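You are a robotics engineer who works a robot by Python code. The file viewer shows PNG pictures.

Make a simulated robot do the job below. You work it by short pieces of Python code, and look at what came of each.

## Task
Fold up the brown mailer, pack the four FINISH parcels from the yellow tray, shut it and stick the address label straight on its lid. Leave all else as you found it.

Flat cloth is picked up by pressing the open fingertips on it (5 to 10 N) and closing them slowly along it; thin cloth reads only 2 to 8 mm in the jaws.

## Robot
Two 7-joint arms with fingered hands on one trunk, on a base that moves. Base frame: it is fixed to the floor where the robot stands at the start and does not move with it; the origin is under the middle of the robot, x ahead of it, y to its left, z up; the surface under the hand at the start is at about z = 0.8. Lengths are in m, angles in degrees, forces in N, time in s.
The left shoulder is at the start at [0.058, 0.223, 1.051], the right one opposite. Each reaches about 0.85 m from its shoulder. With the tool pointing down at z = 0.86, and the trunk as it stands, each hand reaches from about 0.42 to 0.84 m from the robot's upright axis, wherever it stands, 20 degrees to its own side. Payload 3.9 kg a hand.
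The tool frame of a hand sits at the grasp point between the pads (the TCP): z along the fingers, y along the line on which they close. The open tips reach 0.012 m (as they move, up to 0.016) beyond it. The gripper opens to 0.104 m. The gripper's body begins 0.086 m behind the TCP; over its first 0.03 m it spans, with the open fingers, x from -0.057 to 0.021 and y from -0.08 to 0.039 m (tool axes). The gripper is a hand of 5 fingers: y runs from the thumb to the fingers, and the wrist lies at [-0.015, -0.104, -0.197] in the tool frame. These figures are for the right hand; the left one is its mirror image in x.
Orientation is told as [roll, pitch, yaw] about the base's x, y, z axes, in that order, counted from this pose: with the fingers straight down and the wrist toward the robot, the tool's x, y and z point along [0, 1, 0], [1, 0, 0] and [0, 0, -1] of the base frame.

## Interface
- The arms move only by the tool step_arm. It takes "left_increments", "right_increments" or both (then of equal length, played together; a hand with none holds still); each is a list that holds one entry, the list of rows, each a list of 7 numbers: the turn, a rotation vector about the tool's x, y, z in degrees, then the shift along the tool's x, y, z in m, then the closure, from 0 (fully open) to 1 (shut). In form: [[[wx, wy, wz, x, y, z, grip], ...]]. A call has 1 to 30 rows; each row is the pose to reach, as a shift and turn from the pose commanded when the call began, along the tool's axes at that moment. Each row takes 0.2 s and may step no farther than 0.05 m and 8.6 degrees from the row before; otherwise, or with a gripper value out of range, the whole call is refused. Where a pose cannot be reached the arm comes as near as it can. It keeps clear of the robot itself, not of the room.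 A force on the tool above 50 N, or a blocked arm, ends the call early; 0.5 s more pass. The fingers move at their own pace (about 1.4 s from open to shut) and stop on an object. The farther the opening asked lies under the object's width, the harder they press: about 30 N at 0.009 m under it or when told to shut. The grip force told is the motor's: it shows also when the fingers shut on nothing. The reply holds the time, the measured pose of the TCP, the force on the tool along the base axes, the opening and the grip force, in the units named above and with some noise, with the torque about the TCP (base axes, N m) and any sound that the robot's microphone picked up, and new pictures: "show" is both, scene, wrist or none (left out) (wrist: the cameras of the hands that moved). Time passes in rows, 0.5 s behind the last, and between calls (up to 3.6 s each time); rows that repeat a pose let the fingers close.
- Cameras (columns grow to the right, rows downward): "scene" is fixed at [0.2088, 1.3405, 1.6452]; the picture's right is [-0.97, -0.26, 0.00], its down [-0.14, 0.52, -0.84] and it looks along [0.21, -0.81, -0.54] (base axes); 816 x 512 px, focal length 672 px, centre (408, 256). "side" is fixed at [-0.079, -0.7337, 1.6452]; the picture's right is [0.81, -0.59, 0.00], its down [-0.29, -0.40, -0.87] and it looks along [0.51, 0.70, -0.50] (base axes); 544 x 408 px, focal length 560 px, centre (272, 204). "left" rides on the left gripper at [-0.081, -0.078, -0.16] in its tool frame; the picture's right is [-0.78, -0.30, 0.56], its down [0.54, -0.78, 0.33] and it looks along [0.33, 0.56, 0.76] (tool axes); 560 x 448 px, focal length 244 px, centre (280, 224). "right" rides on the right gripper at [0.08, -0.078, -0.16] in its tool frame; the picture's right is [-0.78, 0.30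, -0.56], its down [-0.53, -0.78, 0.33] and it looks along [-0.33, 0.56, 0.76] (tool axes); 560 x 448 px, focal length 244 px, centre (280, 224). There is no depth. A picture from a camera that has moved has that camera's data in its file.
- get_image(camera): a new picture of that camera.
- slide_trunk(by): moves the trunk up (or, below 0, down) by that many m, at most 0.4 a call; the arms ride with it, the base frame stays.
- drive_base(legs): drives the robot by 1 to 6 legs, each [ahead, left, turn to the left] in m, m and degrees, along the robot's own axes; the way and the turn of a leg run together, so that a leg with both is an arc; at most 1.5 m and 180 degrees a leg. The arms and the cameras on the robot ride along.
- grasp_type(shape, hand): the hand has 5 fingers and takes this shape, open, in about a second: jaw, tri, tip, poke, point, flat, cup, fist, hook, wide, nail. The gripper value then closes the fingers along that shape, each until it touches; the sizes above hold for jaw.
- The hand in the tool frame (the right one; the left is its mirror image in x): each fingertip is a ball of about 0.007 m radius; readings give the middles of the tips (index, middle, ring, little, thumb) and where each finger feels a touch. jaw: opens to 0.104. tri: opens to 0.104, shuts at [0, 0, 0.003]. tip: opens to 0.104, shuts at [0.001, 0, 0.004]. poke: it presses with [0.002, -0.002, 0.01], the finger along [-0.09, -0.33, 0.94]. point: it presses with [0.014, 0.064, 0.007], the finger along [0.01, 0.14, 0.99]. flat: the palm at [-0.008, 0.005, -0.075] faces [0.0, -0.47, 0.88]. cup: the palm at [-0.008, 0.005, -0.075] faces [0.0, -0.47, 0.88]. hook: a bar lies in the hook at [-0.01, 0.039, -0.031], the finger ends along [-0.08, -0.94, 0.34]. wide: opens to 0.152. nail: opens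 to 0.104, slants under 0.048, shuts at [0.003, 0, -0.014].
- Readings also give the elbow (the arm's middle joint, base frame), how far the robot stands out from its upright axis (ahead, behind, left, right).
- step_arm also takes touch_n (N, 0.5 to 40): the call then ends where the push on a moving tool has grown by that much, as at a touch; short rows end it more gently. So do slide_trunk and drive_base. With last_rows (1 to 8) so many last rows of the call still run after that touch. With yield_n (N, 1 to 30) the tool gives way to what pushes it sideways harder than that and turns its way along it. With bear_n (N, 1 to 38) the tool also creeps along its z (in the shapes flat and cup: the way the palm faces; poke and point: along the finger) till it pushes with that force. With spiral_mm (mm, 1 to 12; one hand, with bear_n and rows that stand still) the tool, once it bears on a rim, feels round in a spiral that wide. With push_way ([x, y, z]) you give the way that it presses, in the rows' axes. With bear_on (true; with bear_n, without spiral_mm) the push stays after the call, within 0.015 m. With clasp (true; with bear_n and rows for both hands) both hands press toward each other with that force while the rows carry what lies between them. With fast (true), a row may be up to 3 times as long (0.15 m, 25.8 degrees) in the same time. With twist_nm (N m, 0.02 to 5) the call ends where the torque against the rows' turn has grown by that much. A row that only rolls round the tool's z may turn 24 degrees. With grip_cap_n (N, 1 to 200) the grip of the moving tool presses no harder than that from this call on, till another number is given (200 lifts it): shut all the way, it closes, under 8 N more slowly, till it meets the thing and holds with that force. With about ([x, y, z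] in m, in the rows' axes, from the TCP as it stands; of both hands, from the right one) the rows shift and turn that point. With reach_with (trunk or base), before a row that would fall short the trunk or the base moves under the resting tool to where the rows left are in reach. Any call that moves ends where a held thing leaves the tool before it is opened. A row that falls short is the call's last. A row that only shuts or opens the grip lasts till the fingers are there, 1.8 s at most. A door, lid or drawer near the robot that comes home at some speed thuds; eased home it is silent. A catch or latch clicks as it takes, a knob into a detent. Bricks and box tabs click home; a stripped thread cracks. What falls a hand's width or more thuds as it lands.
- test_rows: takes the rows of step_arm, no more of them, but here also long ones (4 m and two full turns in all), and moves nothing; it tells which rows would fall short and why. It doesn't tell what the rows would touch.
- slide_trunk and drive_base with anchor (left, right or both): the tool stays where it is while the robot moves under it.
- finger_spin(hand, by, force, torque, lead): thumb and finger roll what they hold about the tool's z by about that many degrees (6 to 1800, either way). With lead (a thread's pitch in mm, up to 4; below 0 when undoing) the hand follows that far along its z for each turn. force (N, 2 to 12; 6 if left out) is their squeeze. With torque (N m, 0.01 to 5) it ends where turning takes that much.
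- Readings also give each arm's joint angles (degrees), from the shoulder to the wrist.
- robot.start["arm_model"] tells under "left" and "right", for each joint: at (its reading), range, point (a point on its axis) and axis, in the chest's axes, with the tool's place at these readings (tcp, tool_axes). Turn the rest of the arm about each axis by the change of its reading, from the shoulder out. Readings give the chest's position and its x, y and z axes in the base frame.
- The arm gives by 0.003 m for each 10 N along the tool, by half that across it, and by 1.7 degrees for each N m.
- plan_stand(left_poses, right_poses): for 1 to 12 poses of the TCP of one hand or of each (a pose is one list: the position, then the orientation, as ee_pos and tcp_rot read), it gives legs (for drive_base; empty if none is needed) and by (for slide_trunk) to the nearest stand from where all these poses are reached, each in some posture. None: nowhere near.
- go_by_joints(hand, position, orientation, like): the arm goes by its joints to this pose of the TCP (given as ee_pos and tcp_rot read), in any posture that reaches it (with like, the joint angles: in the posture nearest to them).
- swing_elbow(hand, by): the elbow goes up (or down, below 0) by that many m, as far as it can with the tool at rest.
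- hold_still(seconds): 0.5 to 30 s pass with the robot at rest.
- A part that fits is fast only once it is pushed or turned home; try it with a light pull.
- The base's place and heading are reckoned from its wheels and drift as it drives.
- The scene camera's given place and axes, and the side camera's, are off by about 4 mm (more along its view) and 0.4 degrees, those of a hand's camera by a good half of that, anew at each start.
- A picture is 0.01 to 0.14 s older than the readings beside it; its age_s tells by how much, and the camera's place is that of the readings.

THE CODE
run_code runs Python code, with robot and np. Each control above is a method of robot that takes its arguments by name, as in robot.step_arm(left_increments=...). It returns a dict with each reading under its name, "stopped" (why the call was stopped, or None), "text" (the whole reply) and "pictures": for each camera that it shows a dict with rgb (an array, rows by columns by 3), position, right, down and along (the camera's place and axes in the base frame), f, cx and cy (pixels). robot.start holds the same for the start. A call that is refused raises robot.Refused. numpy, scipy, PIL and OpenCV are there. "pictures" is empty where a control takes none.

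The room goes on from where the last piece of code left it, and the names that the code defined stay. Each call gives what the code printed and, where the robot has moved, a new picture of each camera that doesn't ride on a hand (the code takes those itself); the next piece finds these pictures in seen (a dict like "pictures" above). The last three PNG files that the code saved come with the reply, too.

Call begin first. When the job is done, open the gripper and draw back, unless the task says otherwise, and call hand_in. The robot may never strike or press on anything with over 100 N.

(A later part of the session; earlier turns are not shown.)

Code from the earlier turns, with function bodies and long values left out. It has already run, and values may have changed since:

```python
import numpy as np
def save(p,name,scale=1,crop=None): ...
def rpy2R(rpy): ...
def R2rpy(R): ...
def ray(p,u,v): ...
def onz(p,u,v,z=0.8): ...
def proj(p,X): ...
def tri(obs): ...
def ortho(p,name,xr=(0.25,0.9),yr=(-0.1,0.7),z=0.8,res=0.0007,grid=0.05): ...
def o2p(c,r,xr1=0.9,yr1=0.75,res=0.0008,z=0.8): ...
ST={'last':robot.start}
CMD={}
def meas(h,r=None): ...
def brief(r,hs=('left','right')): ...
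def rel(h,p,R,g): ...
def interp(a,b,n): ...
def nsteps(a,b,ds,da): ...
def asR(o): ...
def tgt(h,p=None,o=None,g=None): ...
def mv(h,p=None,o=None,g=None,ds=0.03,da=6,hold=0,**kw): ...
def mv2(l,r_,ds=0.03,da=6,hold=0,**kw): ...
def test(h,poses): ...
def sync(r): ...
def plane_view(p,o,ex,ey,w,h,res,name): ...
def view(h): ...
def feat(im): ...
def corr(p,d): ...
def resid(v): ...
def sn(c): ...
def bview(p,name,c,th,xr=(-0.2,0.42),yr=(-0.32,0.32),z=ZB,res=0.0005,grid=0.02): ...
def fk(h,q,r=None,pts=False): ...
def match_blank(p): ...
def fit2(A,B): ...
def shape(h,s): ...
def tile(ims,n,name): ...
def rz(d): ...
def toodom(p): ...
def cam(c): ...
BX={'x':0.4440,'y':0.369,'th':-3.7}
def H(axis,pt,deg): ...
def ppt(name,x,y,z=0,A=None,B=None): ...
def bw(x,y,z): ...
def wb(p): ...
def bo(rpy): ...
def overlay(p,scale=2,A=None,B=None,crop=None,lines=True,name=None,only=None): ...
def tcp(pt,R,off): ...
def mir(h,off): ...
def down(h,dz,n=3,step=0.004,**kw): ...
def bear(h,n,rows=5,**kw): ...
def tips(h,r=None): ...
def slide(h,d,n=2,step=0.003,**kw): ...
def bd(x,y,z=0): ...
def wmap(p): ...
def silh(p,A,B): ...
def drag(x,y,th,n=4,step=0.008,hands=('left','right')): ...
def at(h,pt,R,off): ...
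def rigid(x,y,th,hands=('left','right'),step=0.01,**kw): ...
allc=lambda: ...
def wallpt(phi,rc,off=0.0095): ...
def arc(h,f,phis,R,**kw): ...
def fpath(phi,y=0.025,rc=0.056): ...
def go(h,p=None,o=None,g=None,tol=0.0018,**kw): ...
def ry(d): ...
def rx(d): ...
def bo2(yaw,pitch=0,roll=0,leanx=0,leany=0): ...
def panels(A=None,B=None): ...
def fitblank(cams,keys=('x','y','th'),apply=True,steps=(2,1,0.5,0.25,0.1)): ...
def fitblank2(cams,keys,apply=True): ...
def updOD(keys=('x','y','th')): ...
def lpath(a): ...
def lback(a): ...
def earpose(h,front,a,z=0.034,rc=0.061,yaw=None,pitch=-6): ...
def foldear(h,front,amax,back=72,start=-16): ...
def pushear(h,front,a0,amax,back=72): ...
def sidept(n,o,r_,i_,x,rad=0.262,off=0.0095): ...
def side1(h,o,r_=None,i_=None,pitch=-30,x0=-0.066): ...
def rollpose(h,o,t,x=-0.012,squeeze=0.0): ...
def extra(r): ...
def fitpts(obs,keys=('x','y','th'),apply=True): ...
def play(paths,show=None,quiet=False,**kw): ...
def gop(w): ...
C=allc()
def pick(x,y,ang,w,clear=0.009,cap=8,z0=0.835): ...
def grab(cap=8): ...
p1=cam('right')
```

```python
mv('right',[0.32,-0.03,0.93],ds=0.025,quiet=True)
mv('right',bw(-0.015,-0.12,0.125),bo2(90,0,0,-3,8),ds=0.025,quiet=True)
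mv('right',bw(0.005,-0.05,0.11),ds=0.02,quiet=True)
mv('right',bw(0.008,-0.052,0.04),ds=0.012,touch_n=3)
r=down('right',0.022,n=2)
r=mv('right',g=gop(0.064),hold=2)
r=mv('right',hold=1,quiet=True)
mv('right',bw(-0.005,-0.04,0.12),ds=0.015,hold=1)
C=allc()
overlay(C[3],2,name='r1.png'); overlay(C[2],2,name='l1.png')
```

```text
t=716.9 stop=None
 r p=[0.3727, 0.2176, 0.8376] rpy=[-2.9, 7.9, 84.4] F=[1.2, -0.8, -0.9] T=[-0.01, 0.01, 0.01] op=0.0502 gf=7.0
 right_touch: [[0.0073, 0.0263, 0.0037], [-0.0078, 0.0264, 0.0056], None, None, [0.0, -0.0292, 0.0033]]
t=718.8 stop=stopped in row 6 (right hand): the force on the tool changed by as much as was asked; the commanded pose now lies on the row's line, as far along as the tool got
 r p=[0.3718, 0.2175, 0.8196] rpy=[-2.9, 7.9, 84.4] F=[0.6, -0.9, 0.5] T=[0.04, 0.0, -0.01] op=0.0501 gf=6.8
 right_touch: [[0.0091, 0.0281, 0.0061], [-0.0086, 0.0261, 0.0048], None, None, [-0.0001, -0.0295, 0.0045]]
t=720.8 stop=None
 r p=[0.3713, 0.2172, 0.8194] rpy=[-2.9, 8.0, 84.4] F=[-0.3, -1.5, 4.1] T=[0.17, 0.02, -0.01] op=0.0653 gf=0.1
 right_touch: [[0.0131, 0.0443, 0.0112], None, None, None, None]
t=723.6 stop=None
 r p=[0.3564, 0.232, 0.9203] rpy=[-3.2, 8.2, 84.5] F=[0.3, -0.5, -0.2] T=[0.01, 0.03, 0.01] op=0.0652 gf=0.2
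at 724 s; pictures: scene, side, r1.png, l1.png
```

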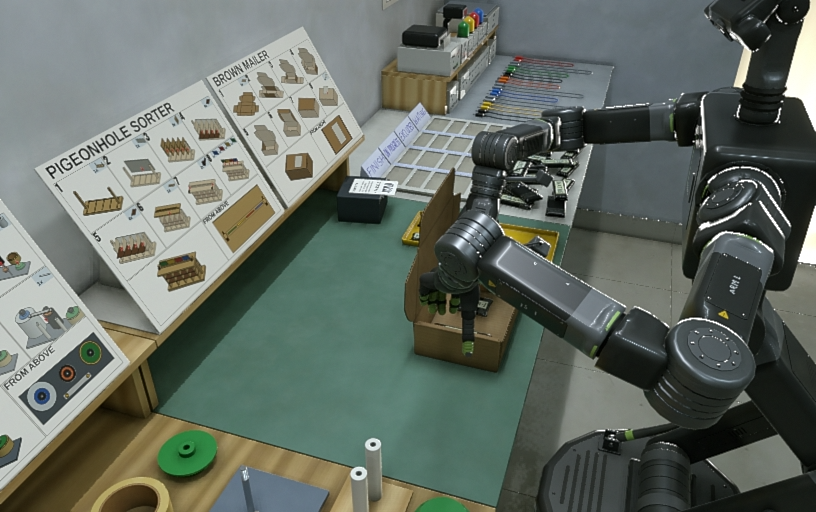

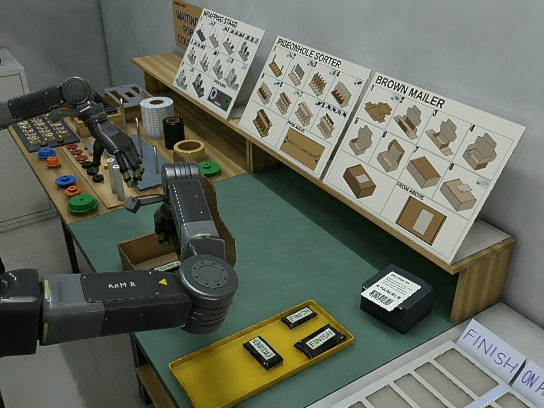

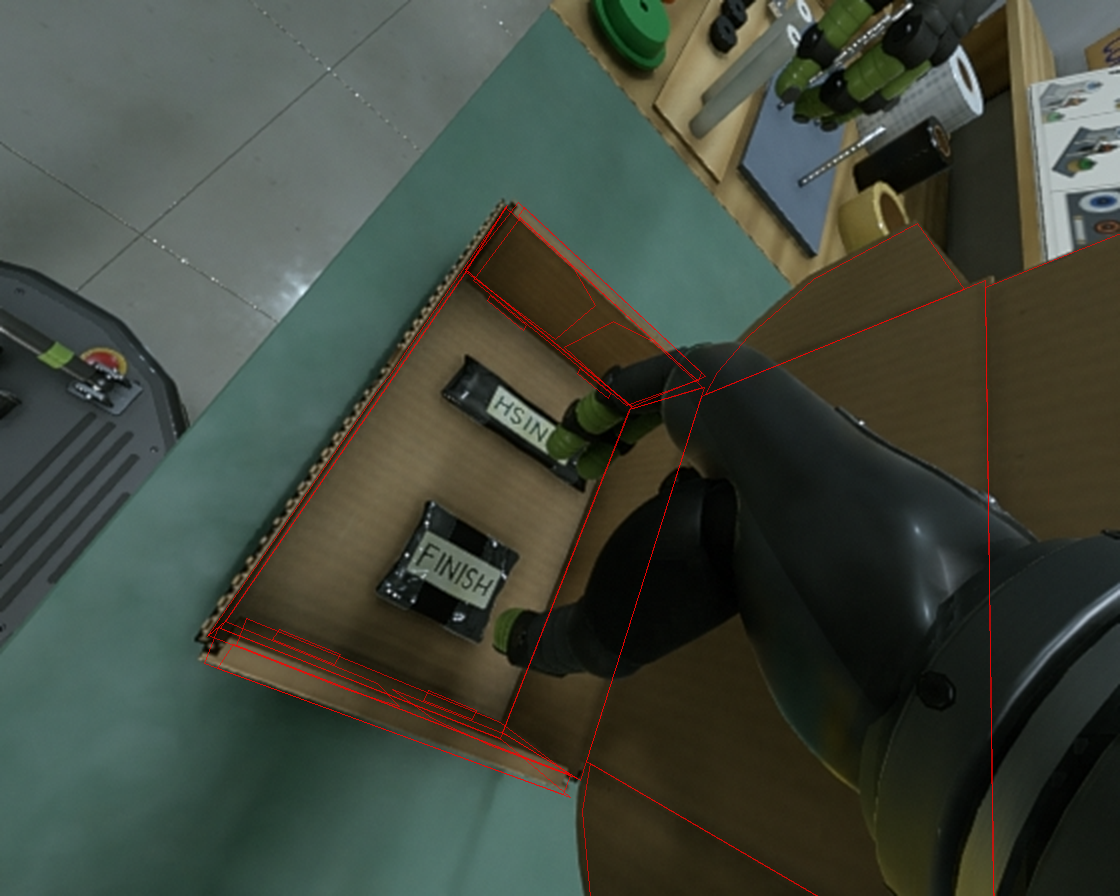

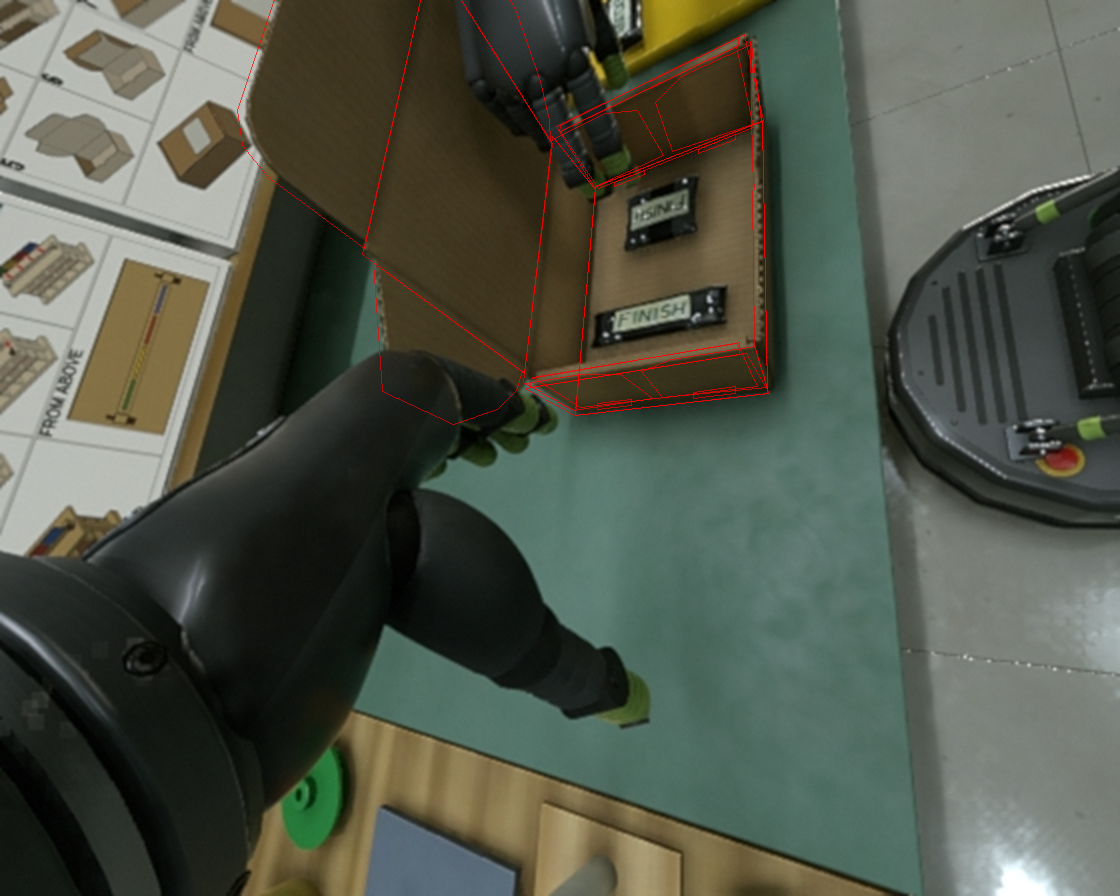

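```python
def drive_to(x,y,anchor='both',turn=0):
    x0,y0,th=ST['last']['robot x, y, heading'];th=np.radians(th);d=np.array([x-x0,y-y0])
    leg=[float(d@[np.cos(th),np.sin(th)]),float(d@[-np.sin(th),np.cos(th)]),turn]
    r=robot.drive_base(legs=[leg],**({'anchor':anchor} if anchor else {})); sync(r); brief(r); print(r['robot x, y, heading']); return r
mv('right',bw(-0.02,-0.14,0.13),bo2(88),g=0.85,ds=0.03,quiet=True)
go('right',[0.37,-0.02,0.92],[0,0,80],g=0.85,quiet=True)
drive_to(-0.03,0.13)
print(test('right',[([0.51,-0.10,0.83],[0,0,85]),([0.48,-0.08,0.815],[0,0,93]),([0.5,-0.02,0.815],[0,0,0]),(bw(0,0.0,0.015),bo2(90))]))
go('right',[0.50,-0.05,0.88],[0,0,75],quiet=True)
p1=cam('right');save(p1,'r1.png',2)
a=ortho(p1,'o.png',xr=(0.35,0.62),yr=(-0.17,0.06),z=0.813,res=0.0004,grid=0.02)
```

```text
t=732.0 stop=None
 l p=[0.3478, 0.5201, 0.9891] rpy=[-0.1, 4.7, -64.9] F=[-0.3, -0.5, -0.2] T=[0.0, -0.02, 0.0] op=0.0973 gf=0.0
 r p=[0.3693, -0.0204, 0.9198] rpy=[-0.2, 0.2, 79.8] F=[-0.1, 1.0, 0.7] T=[0.01, 0.03, 0.04] op=0.0163 gf=0.0
[-0.0324, 0.1316, -4.7]
every row is in reach
right fingertips at the last pose, as now bent (base frame): [[0.36, 0.285, 0.812], [0.378, 0.284, 0.812], [0.392, 0.26, 0.871], [0.403, 0.257, 0.878], [0.366, 0.255, 0.813]]
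at 734 s; pictures: scene, side, r1.png, o.png
```

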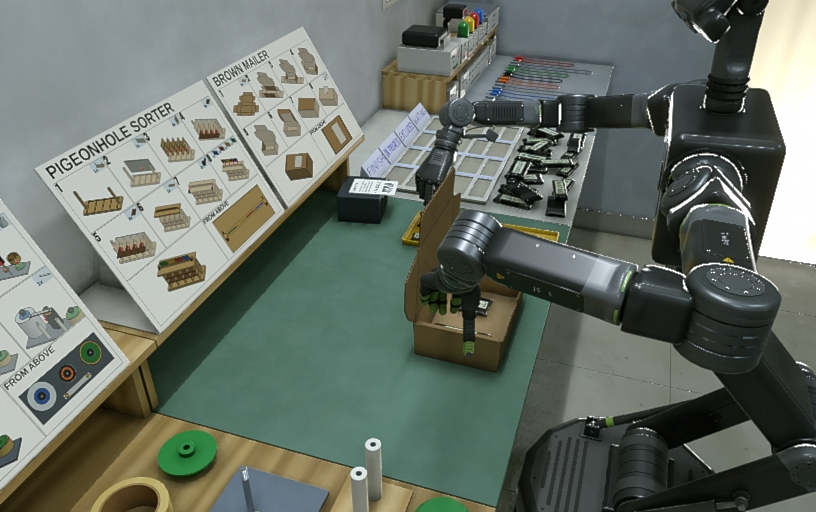

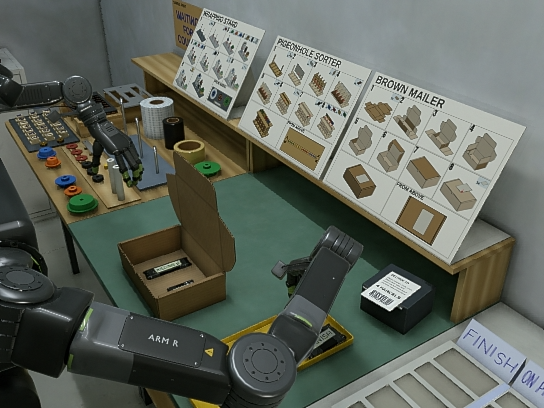

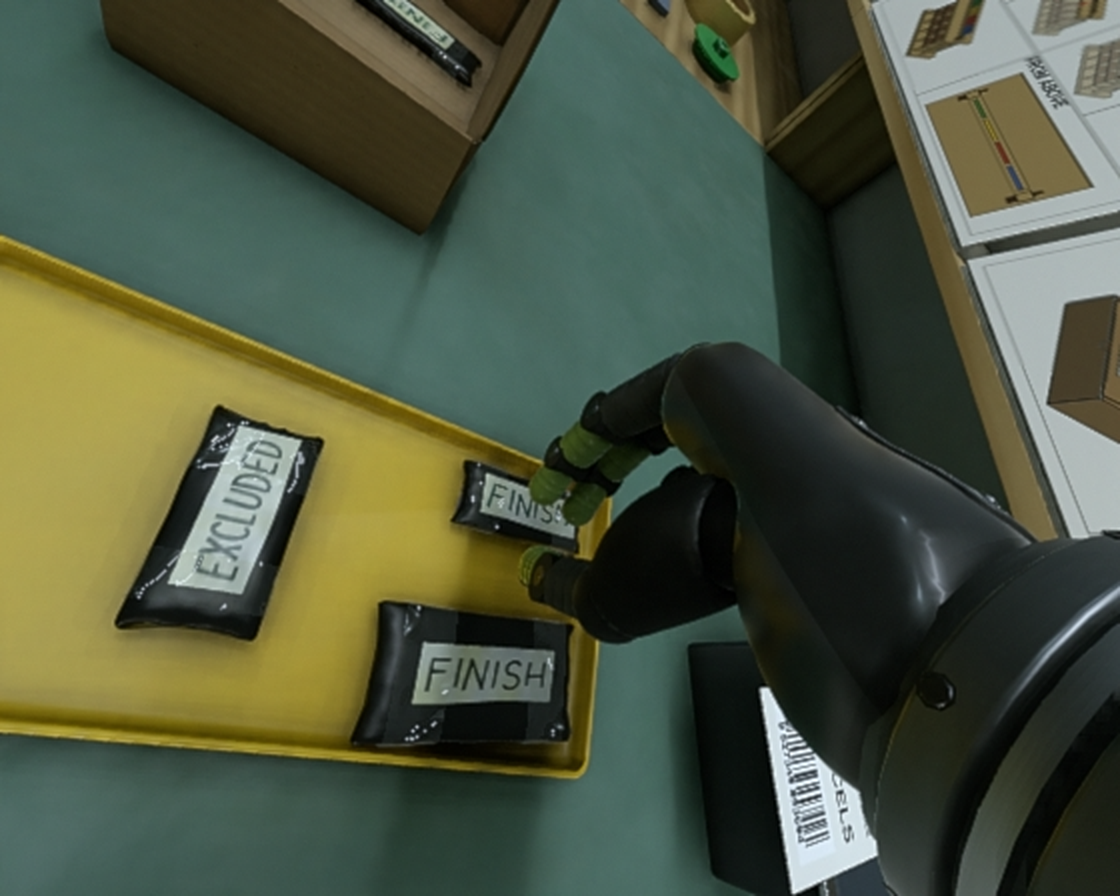

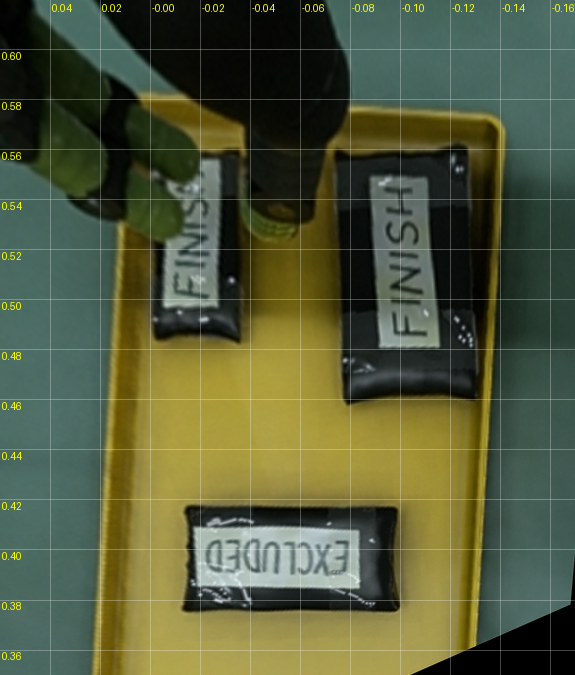

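```python
def drag(x,y,d,yaw=85,n=2):
    go('right',[x,y,0.86],[0,0,yaw],g=0.9,quiet=True)
    go('right',[x,y,0.843],[0,0,yaw],quiet=True)
    r=down('right',0.022,n=2,step=0.003)
    r=slide('right',[d[0],d[1],0],n=n,step=0.003)
    CMD['right']=meas('right')
    go('right',CMD['right'][0]+[0,0,0.03],quiet=True)
drag(0.503,-0.098,(-0.028,0.026))
go('right',[0.50,-0.05,0.88],[0,0,75],quiet=True)
p1=cam('right')
a=ortho(p1,'o.png',xr=(0.35,0.62),yr=(-0.17,0.06),z=0.813,res=0.0004,grid=0.02)
```

```text
t=741.8 stop=stopped in row 7 (right hand): the force on the tool changed by as much as was asked; the commanded pose now lies on the row's line, as far along as the tool got
 r p=[0.5039, -0.0977, 0.8289] rpy=[-0.1, 0.0, 84.6] F=[0.4, -0.1, -0.5] T=[0.01, 0.0, 0.02] op=0.0099 gf=0.1
t=744.9 stop=None
 r p=[0.4734, -0.0715, 0.8289] rpy=[-0.2, 0.0, 84.6] F=[1.0, -0.6, 3.4] T=[-0.05, 0.02, -0.01] op=0.0080 gf=0.2
 right_touch: [None, None, None, None, [0.0026, -0.0172, 0.0132]]
at 747 s; pictures: scene, side, o.png
```

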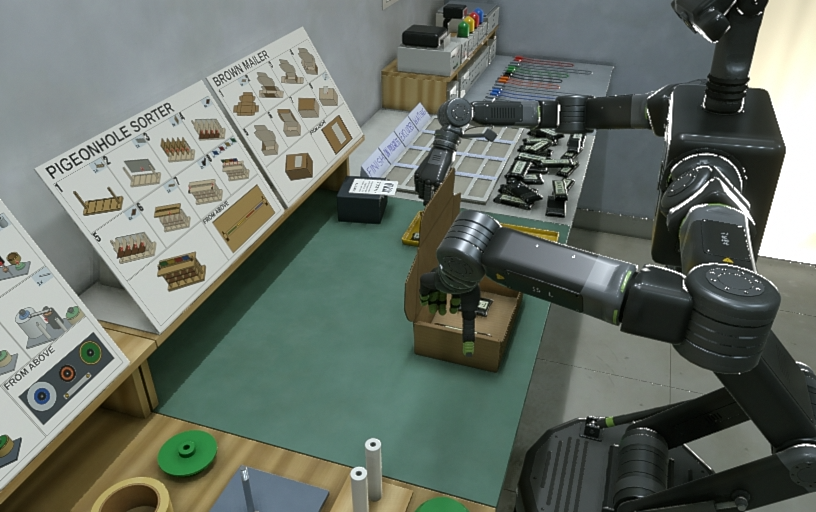

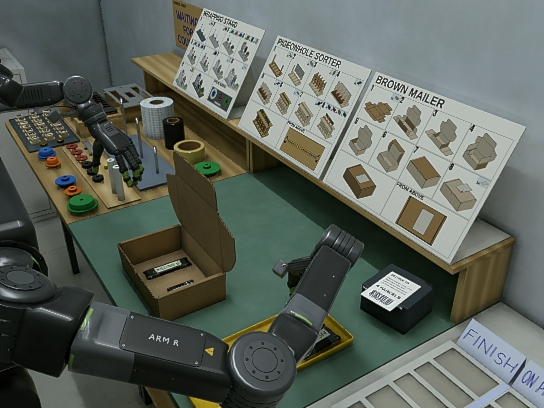

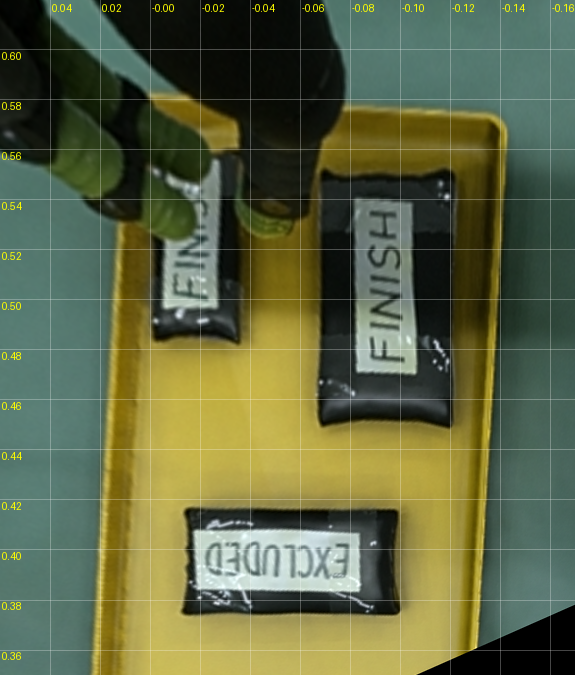

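```python
drag(0.497,-0.086,(-0.024,0.018))
go('right',[0.50,-0.05,0.88],[0,0,75],quiet=True)
p1=cam('right')
a=ortho(p1,'o.png',xr=(0.35,0.62),yr=(-0.17,0.06),z=0.813,res=0.0004,grid=0.02)
```

```text
t=752.8 stop=stopped in row 7 (right hand): the force on the tool changed by as much as was asked; the commanded pose now lies on the row's line, as far along as the tool got
 r p=[0.497, -0.0869, 0.826] rpy=[-0.1, 0.1, 85.1] F=[-0.7, 0.4, 0.0] T=[0.01, 0.01, 0.0] op=0.0110 gf=0.1
t=755.3 stop=None
 r p=[0.4732, -0.0684, 0.8277] rpy=[-0.1, 0.1, 85.1] F=[-1.1, -0.4, 1.2] T=[-0.02, -0.02, 0.01] op=0.0121 gf=0.0
 right_touch: [None, None, None, None, [0.0035, -0.0166, 0.0123]]
at 758 s; pictures: scene, side, o.png
```

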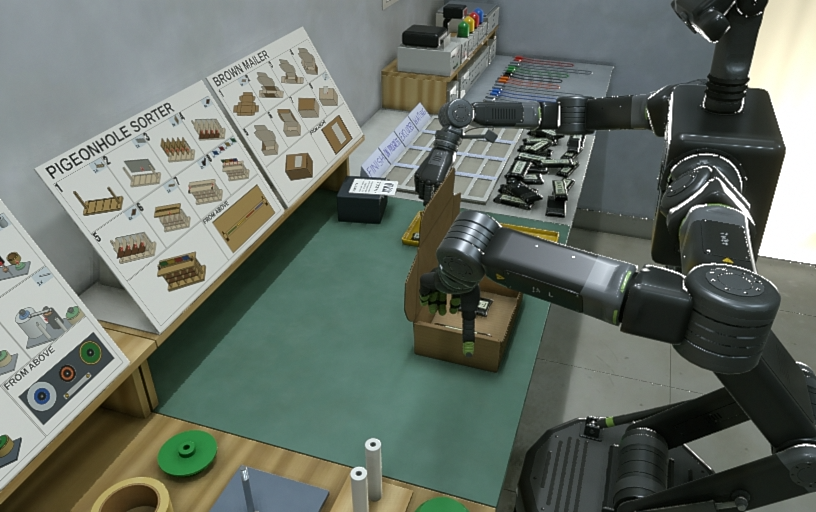

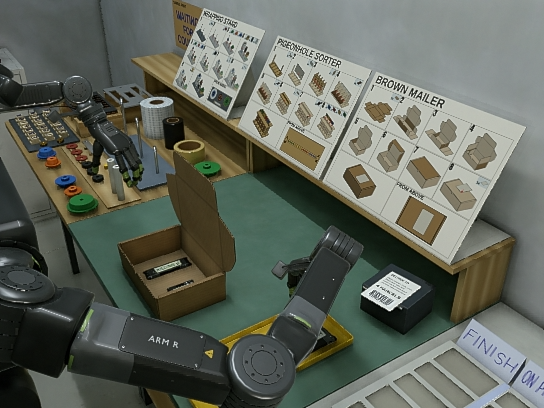

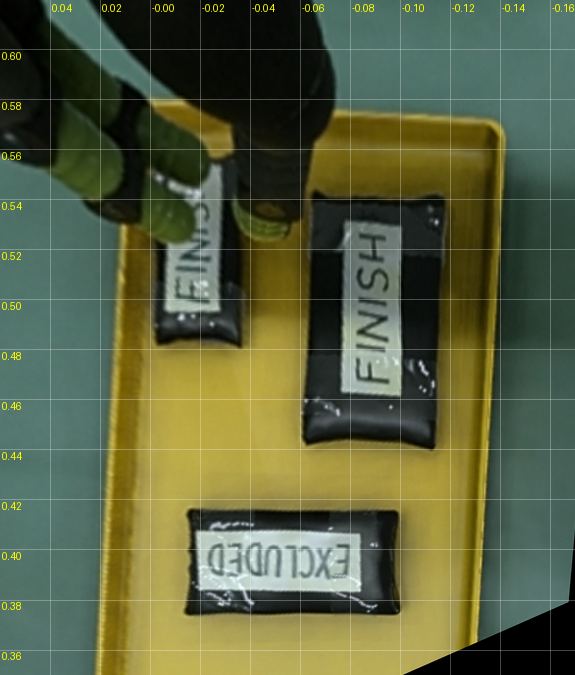

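```python
r=pick(0.490,-0.088,-2,0.052,clear=0.008)
if meas('right')[0][2]<0.820: grab(8)
p1=cam('right');save(p1,'r1.png',2)
```

```text
t=766.0 stop=stopped in row 8 (right hand): the force on the tool changed by as much as was asked; the commanded pose now lies on the row's line, as far along as the tool got
 r p=[0.4924, -0.0872, 0.8155] rpy=[-0.2, -0.2, 87.8] F=[0.5, 0.2, 0.3] T=[0.0, 0.02, -0.01] op=0.0589 gf=0.0
t=767.9 stop=None
 r p=[0.4924, -0.0876, 0.8158] rpy=[-0.2, -0.1, 87.8] F=[-0.4, 0.6, -0.4] T=[-0.02, -0.03, 0.01] op=0.0487 gf=8.2
 right_touch: [[0.0082, 0.0271, 0.0035], [-0.0084, 0.027, 0.0044], None, None, [-0.0004, -0.0268, 0.004]]
t=769.4 stop=None
 r p=[0.4926, -0.0872, 0.8557] rpy=[-0.3, -0.1, 87.8] F=[-0.6, -1.1, -0.2] T=[0.01, -0.01, -0.01] op=0.0480 gf=7.3
 right_touch: [[0.0092, 0.0266, 0.0037], [-0.0088, 0.0275, 0.0034], None, None, [0.0005, -0.0272, 0.0041]]
at 770 s; pictures: scene, side, r1.png
```

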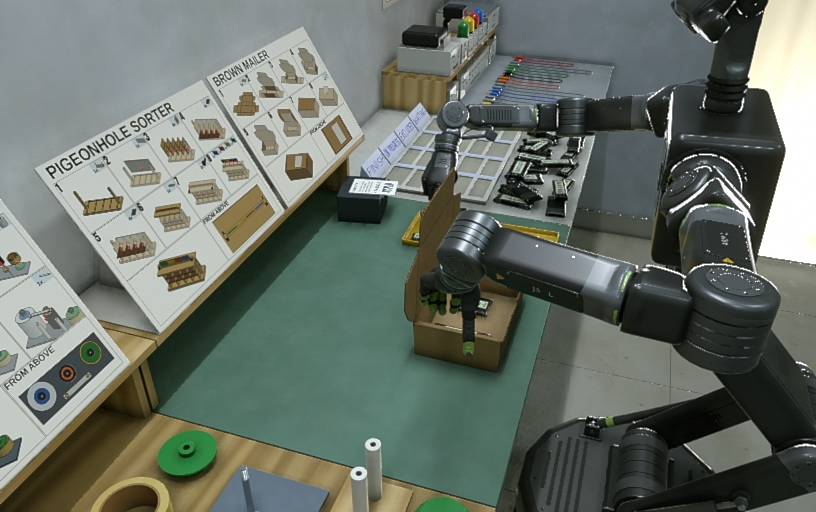

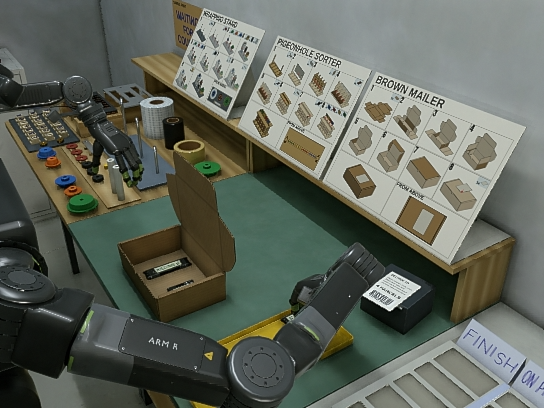

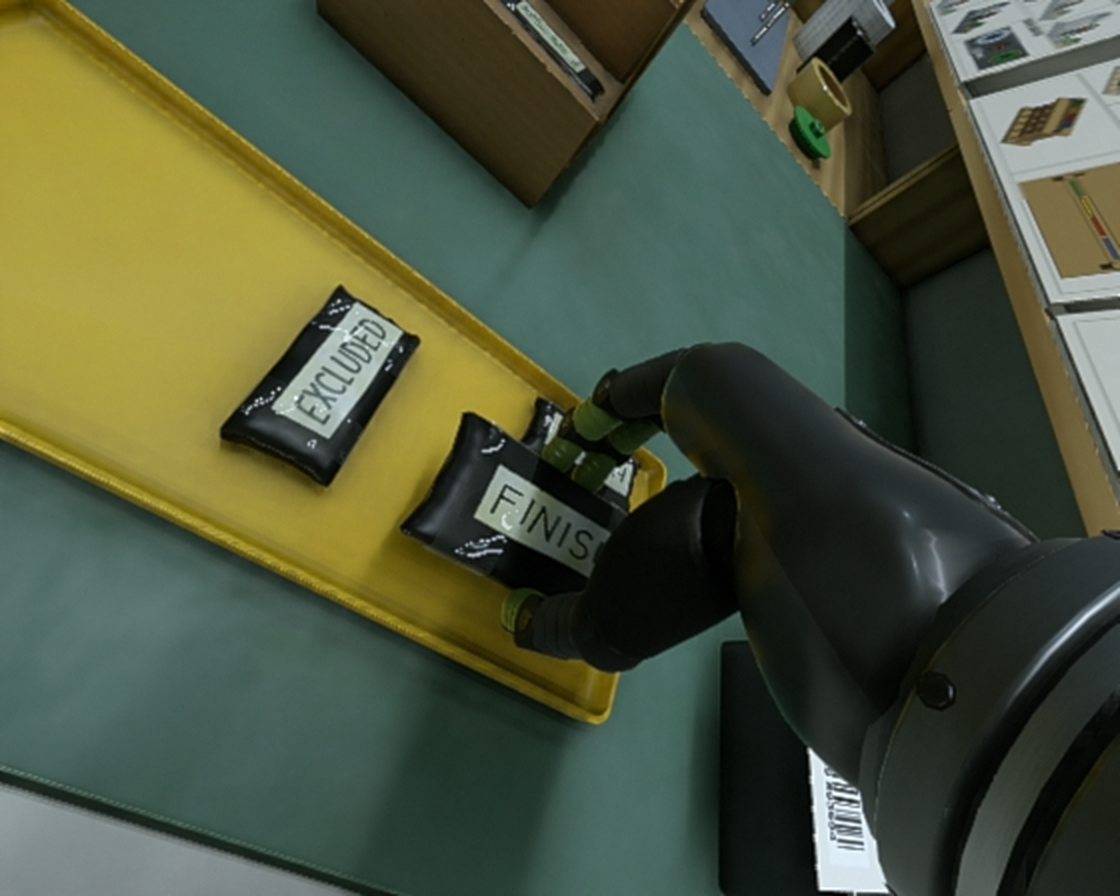

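```python
mv('right',[0.48,-0.07,0.90],ds=0.02,quiet=True)
mv('right',[0.34,0.0,0.93],ds=0.025,quiet=True)
mv('right',bw(-0.02,-0.12,0.125),bo2(90,0,0,-3,0),ds=0.025,quiet=True)
mv('right',bw(0.0,0.0,0.10),ds=0.02,hold=1)
C=allc()
overlay(C[3],2,name='r1.png')
def bv(p,z,name=None,xr=(-0.11,0.11),yr=(-0.15,0.15),res=0.0004):
    return bview(p,name or 'tmp.png',(BX['x'],BX['y']),BX['th'],xr=xr,yr=yr,z=0.8+z,res=res,grid=0.02)
a=bv(C[3],0.011);b=bv(C[2],0.011)
tile([a,b],2,'o.png')
```

```text
t=778.4 stop=None
 r p=[0.366, 0.2691, 0.9006] rpy=[-3.0, 0.1, 85.7] F=[-0.2, 0.1, 0.0] T=[0.0, -0.01, 0.02] op=0.0479 gf=8.2
 right_touch: [[0.0076, 0.0258, 0.0052], [-0.0077, 0.0264, 0.0035], None, None, [0.0003, -0.0266, 0.0043]]
at 779 s; pictures: scene, side, r1.png, tmp.png, o.png
```

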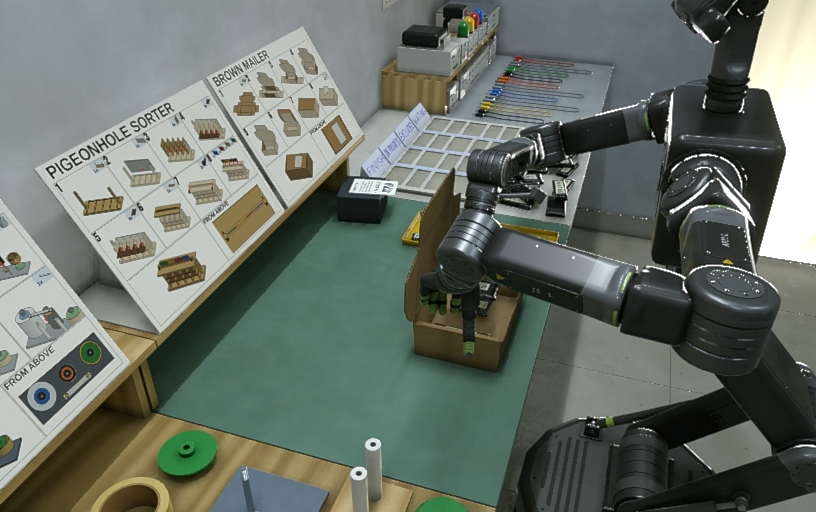

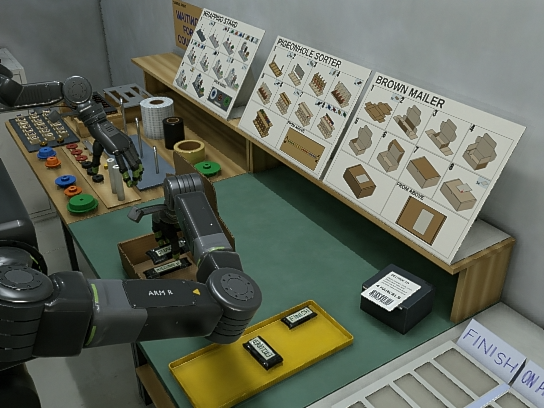

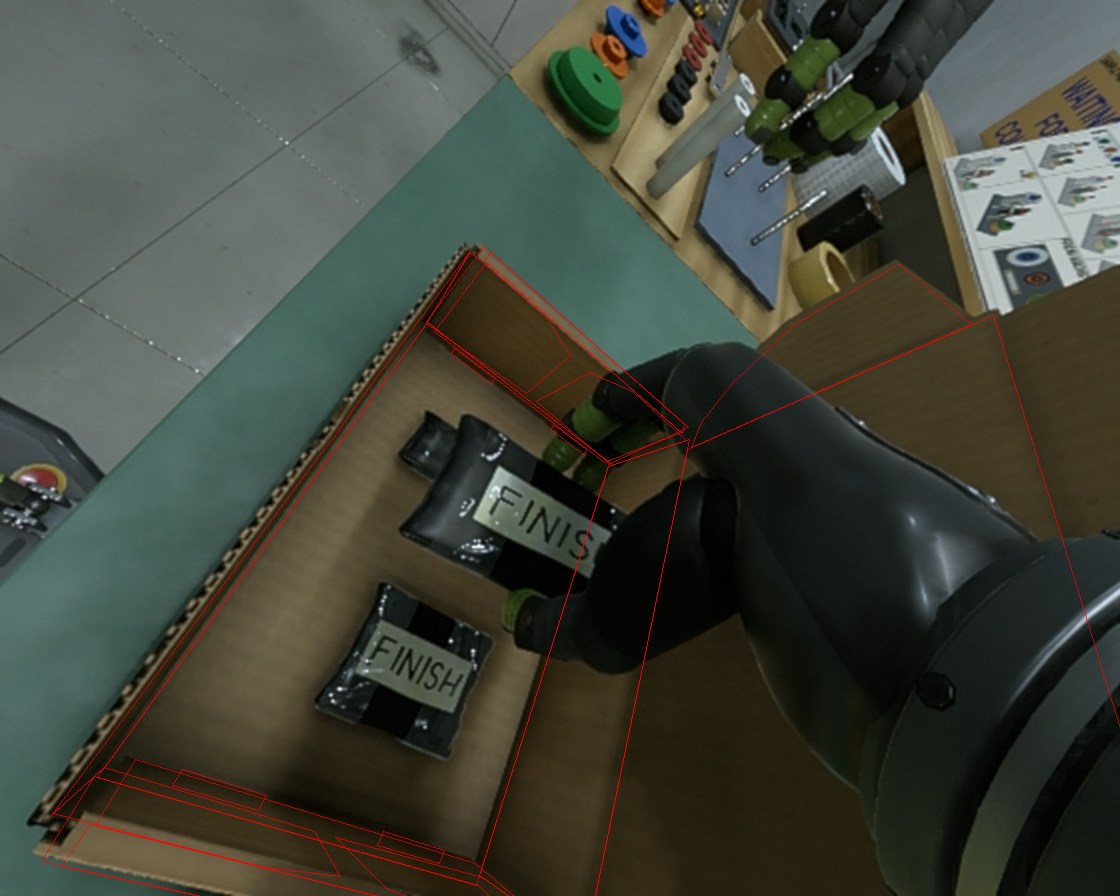

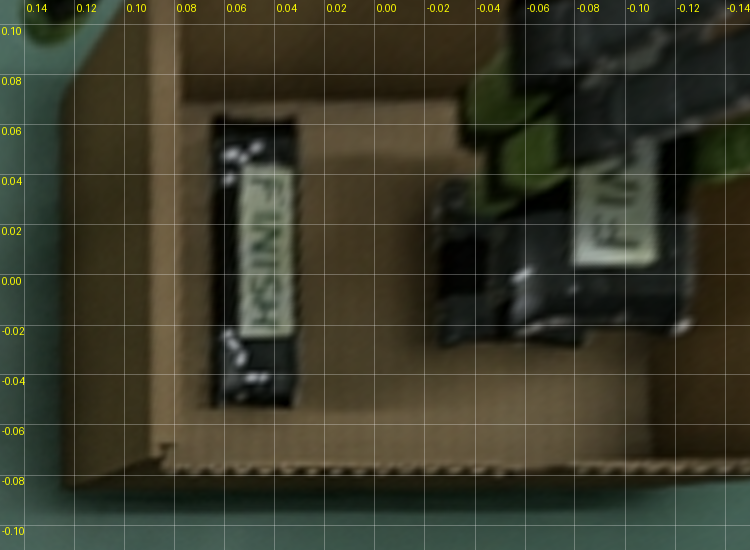

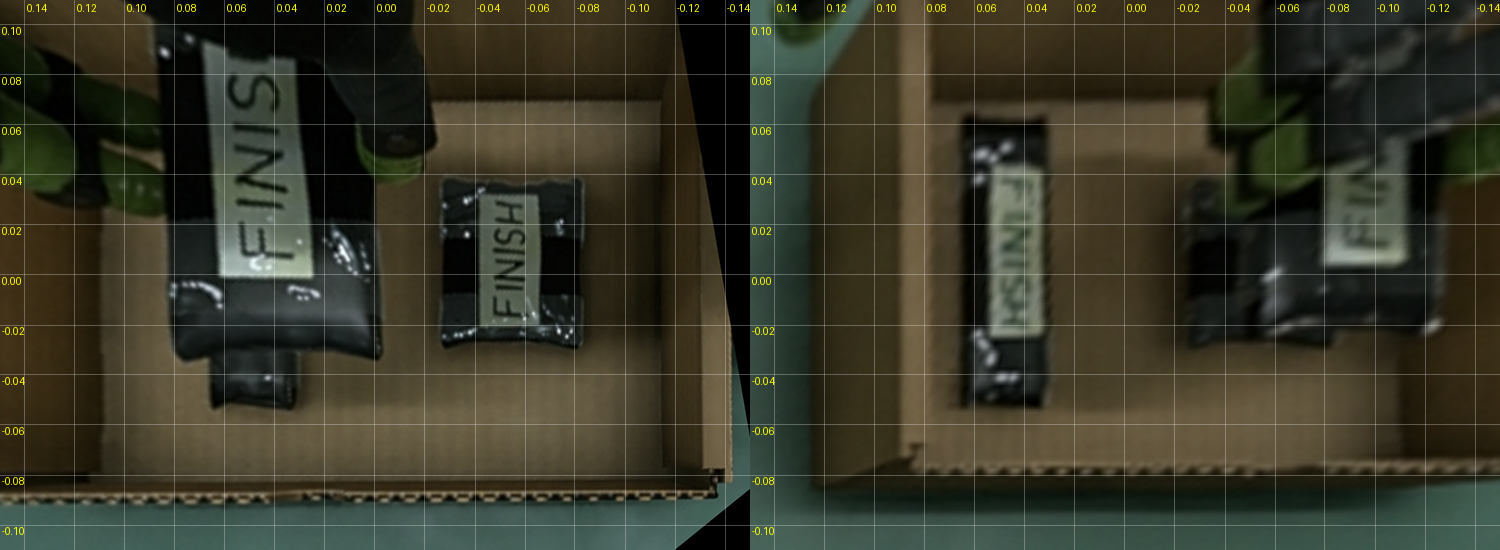

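```python
mv('right',bw(0.006,0.003,0.045),bo2(89.5,0,0,-2,0),ds=0.012,quiet=True)
r=down('right',0.028,n=2,step=0.003)
r=mv('right',CMD['right'][0]+[0,0,0.001],g=gop(0.060),hold=2)
r=mv('right',hold=1,quiet=True)
mv('right',bw(-0.005,0.0,0.12),ds=0.015,hold=1)
C=allc()
a=bv(C[3],0.011);b=bv(C[2],0.011)
tile([a,b],2,'o.png')
```

```text
t=784.5 stop=stopped in row 8 (right hand): the force on the tool changed by as much as was asked; the commanded pose now lies on the row's line, as far along as the tool got
 r p=[0.3714, 0.2715, 0.8256] rpy=[-2.2, 0.2, 84.6] F=[-1.6, 0.1, 0.8] T=[0.01, -0.03, 0.01] op=0.0483 gf=8.0
 right_touch: [[0.0088, 0.0269, 0.0051], [-0.0077, 0.0254, 0.0039], None, None, [-0.0003, -0.028, 0.0049]]
t=785.7 stop=None
 r p=[0.372, 0.2717, 0.8272] rpy=[-2.2, 0.2, 84.6] F=[-0.2, 1.0, -0.3] T=[0.03, 0.0, -0.04] op=0.0585 gf=0.0
t=788.5 stop=None
 r p=[0.3612, 0.2704, 0.9223] rpy=[-2.3, 0.2, 84.6] F=[0.9, -0.3, 0.4] T=[0.01, -0.01, 0.0] op=0.0596 gf=0.1
at 789 s; pictures: scene, side, tmp.png, o.png
```

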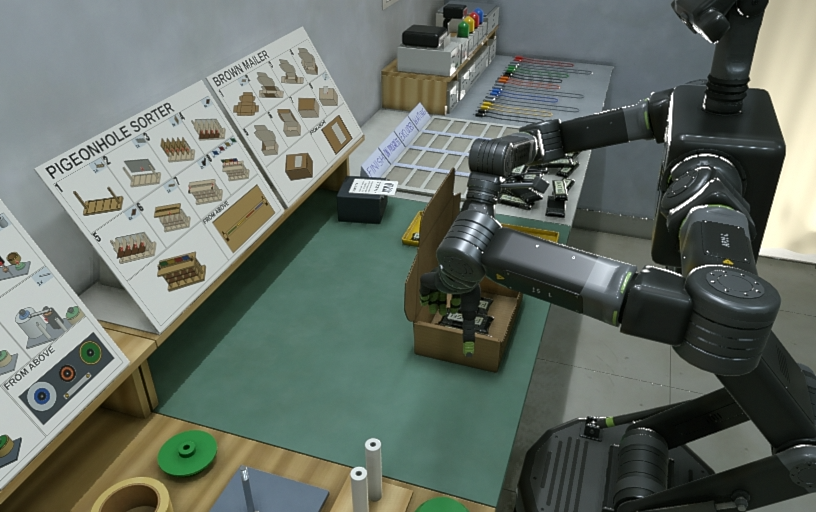

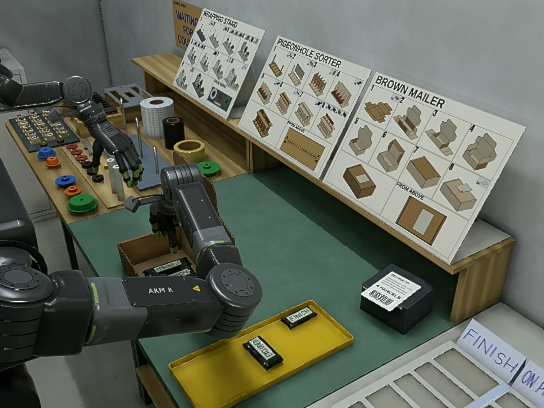

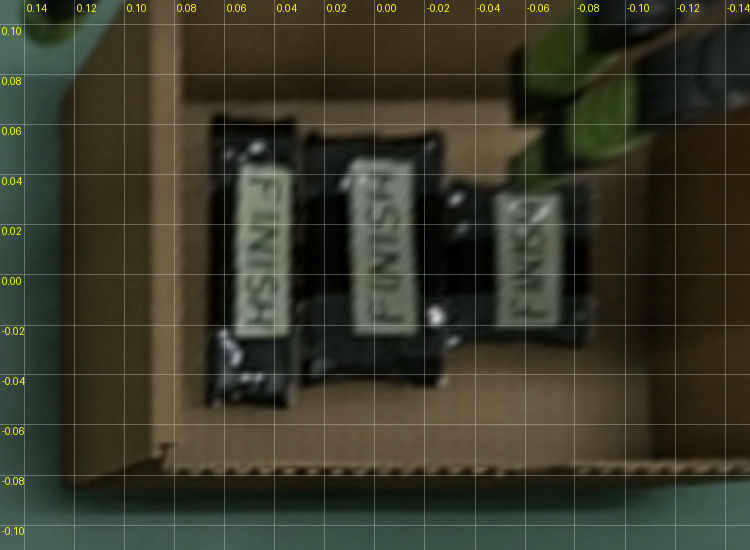

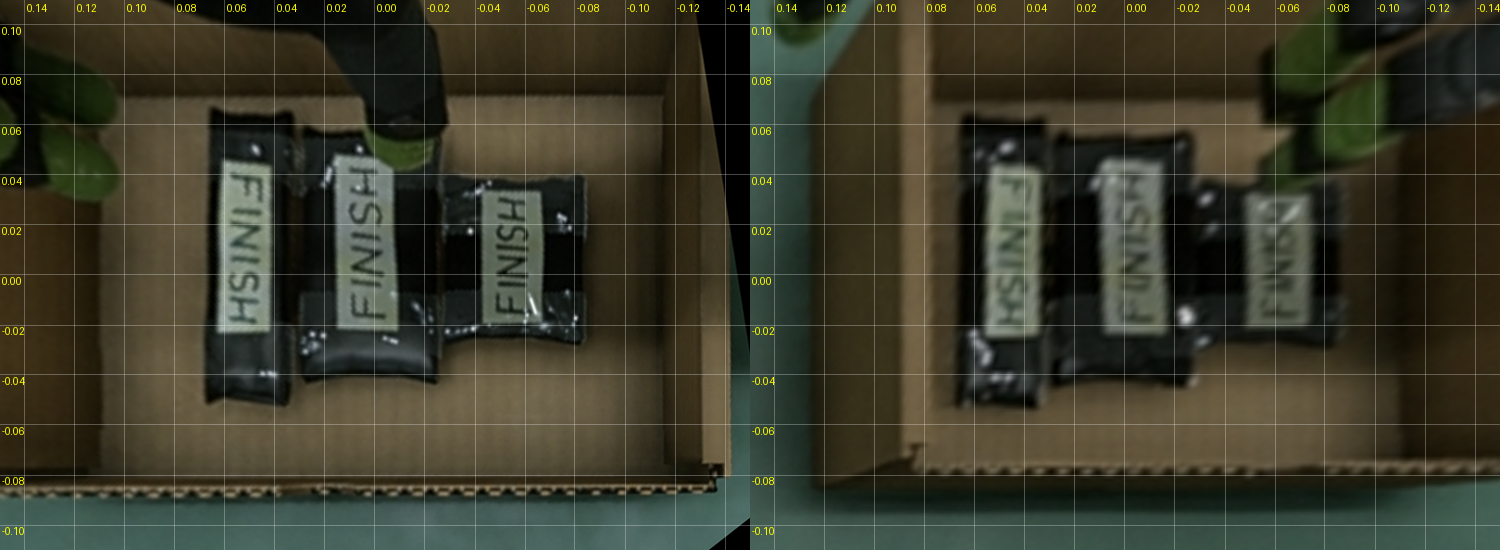

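```python
mv('right',bw(-0.02,-0.16,0.13),bo2(85),g=0.9,ds=0.03,quiet=True)
go('right',[0.38,-0.04,0.92],[0,0,60],g=0.9,quiet=True)
go('right',[0.52,-0.03,0.89],[0,0,15],g=0.9,quiet=True)
drag(0.532,-0.013,(-0.012,-0.045),yaw=15,n=2)
go('right',[0.50,-0.05,0.88],[0,0,75],quiet=True)
p1=cam('right')
a=ortho(p1,'o.png',xr=(0.35,0.62),yr=(-0.17,0.06),z=0.813,res=0.0004,grid=0.02)
```

```text
t=801.0 stop=stopped in row 7 (right hand): the force on the tool changed by as much as was asked; the commanded pose now lies on the row's line, as far along as the tool got
 r p=[0.5323, -0.0132, 0.8275] rpy=[-0.1, 0.1, 14.9] F=[0.1, -0.2, -0.4] T=[0.02, 0.01, 0.01] op=0.0095 gf=0.1
t=804.6 stop=None
 r p=[0.5192, -0.0579, 0.8286] rpy=[-0.1, 0.0, 14.9] F=[0.5, -0.1, 1.3] T=[0.03, -0.02, 0.04] op=0.0095 gf=0.0
 right_touch: [[0.0073, 0.0142, 0.0122], None, None, None, None]
at 809 s; pictures: scene, side, o.png
```

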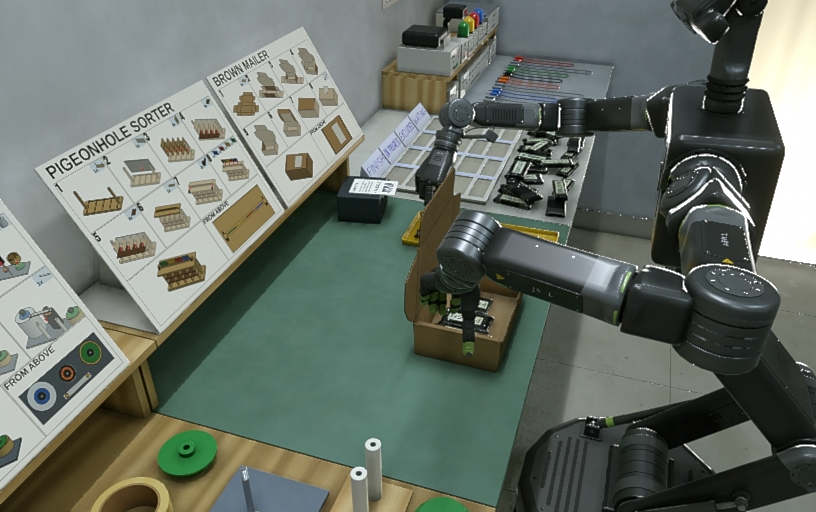

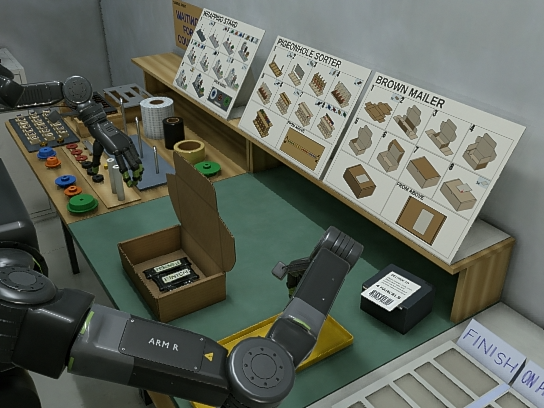

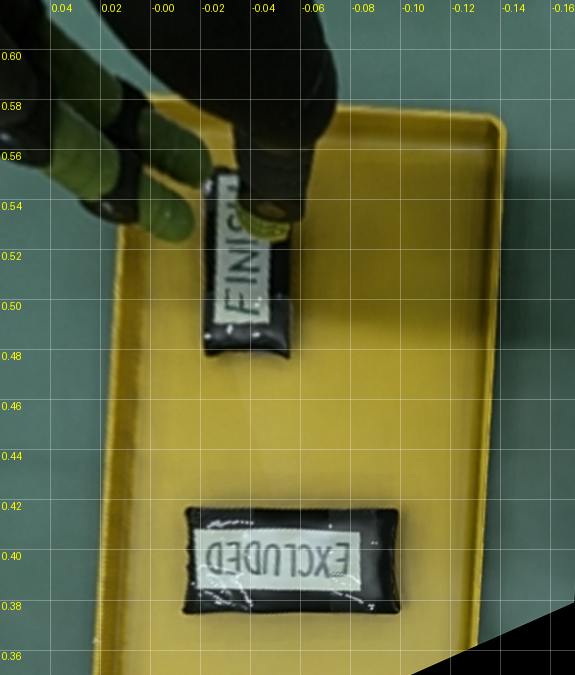

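```python
r=pick(0.513,-0.040,0,0.034,clear=0.007)
assert meas('right')[0][2]<0.820
r=grab(7)
assert r['right_opening']>0.025
mv('right',[0.48,-0.05,0.90],ds=0.02,quiet=True)
mv('right',[0.34,0.0,0.93],ds=0.025,quiet=True)
mv('right',bw(-0.02,-0.12,0.125),bo2(90,0,0,-3,0),ds=0.025,quiet=True)
r=mv('right',bw(0.003,0.0,0.10),ds=0.02,hold=1)
assert r['right_opening']>0.025
mv('right',bw(0.008,0.002,0.05),bo2(90,0,0,-2,0),ds=0.012,quiet=True)
r=down('right',0.028,n=2,step=0.003)
r=mv('right',CMD['right'][0]+[0,0,0.001],g=gop(0.046),hold=2)
r=mv('right',hold=1,quiet=True)
mv('right',bw(-0.005,0.0,0.12),ds=0.015,hold=1)
C=allc()
a=bv(C[3],0.011);b=bv(C[2],0.011)
tile([a,b],2,'o.png'); overlay(C[3],2,name='r1.png')
```

```text
t=817.3 stop=stopped in row 8 (right hand): the force on the tool changed by as much as was asked; the commanded pose now lies on the row's line, as far along as the tool got
 r p=[0.5134, -0.0397, 0.8168] rpy=[-0.3, 0.4, 90.0] F=[0.2, 0.1, 0.4] T=[0.0, -0.01, -0.03] op=0.0400 gf=0.0
t=819.2 stop=None
 r p=[0.5131, -0.0393, 0.8169] rpy=[-0.3, 0.4, 90.0] F=[-0.3, 0.6, 0.4] T=[-0.01, -0.03, 0.03] op=0.0298 gf=7.0
 right_touch: [[0.0087, 0.0174, 0.004], [-0.0094, 0.0173, 0.0042], None, None, [0.0005, -0.0167, 0.0038]]
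t=820.7 stop=None
 r p=[0.5141, -0.0412, 0.8557] rpy=[-0.4, 0.4, 90.0] F=[-0.8, -0.6, 0.3] T=[-0.02, -0.02, -0.03] op=0.0294 gf=7.1
 right_touch: [[0.0086, 0.0172, 0.0033], [-0.009, 0.0163, 0.0034], None, None, [0.0002, -0.0162, 0.0035]]
t=827.7 stop=None
 r p=[0.369, 0.2669, 0.8997] rpy=[-3.2, -0.1, 85.2] F=[0.1, -0.1, -0.1] T=[0.03, 0.02, 0.02] op=0.0295 gf=7.3
 right_touch: [[0.0095, 0.0166, 0.0043], [-0.0089, 0.0167, 0.0042], None, None, [0.0, -0.0171, 0.0039]]
t=831.8 stop=stopped in row 10 (right hand): the force on the tool changed by as much as was asked; the commanded pose now lies on the row's line, as far along as the tool got
 r p=[0.3728, 0.2693, 0.8261] rpy=[-1.9, 0.0, 85.1] F=[-0.8, -0.6, 1.5] T=[0.03, 0.02, 0.02] op=0.0296 gf=7.1
 right_touch: [[0.0081, 0.0167, 0.0045], [-0.0095, 0.0162, 0.0042], None, None, [0.0014, -0.0165, 0.0038]]
t=833.5 stop=None
 r p=[0.3753, 0.2693, 0.8277] rpy=[-1.9, 0.0, 85.1] F=[0.1, 0.1, -0.6] T=[0.01, 0.01, 0.01] op=0.0458 gf=0.0
t=836.1 stop=None
 r p=[0.3633, 0.2698, 0.9199] rpy=[-1.9, 0.0, 85.1] F=[0.0, -0.6, 0.6] T=[0.0, -0.01, 0.01] op=0.0458 gf=0.0
at 837 s; pictures: scene, side, tmp.png, o.png, r1.png
```

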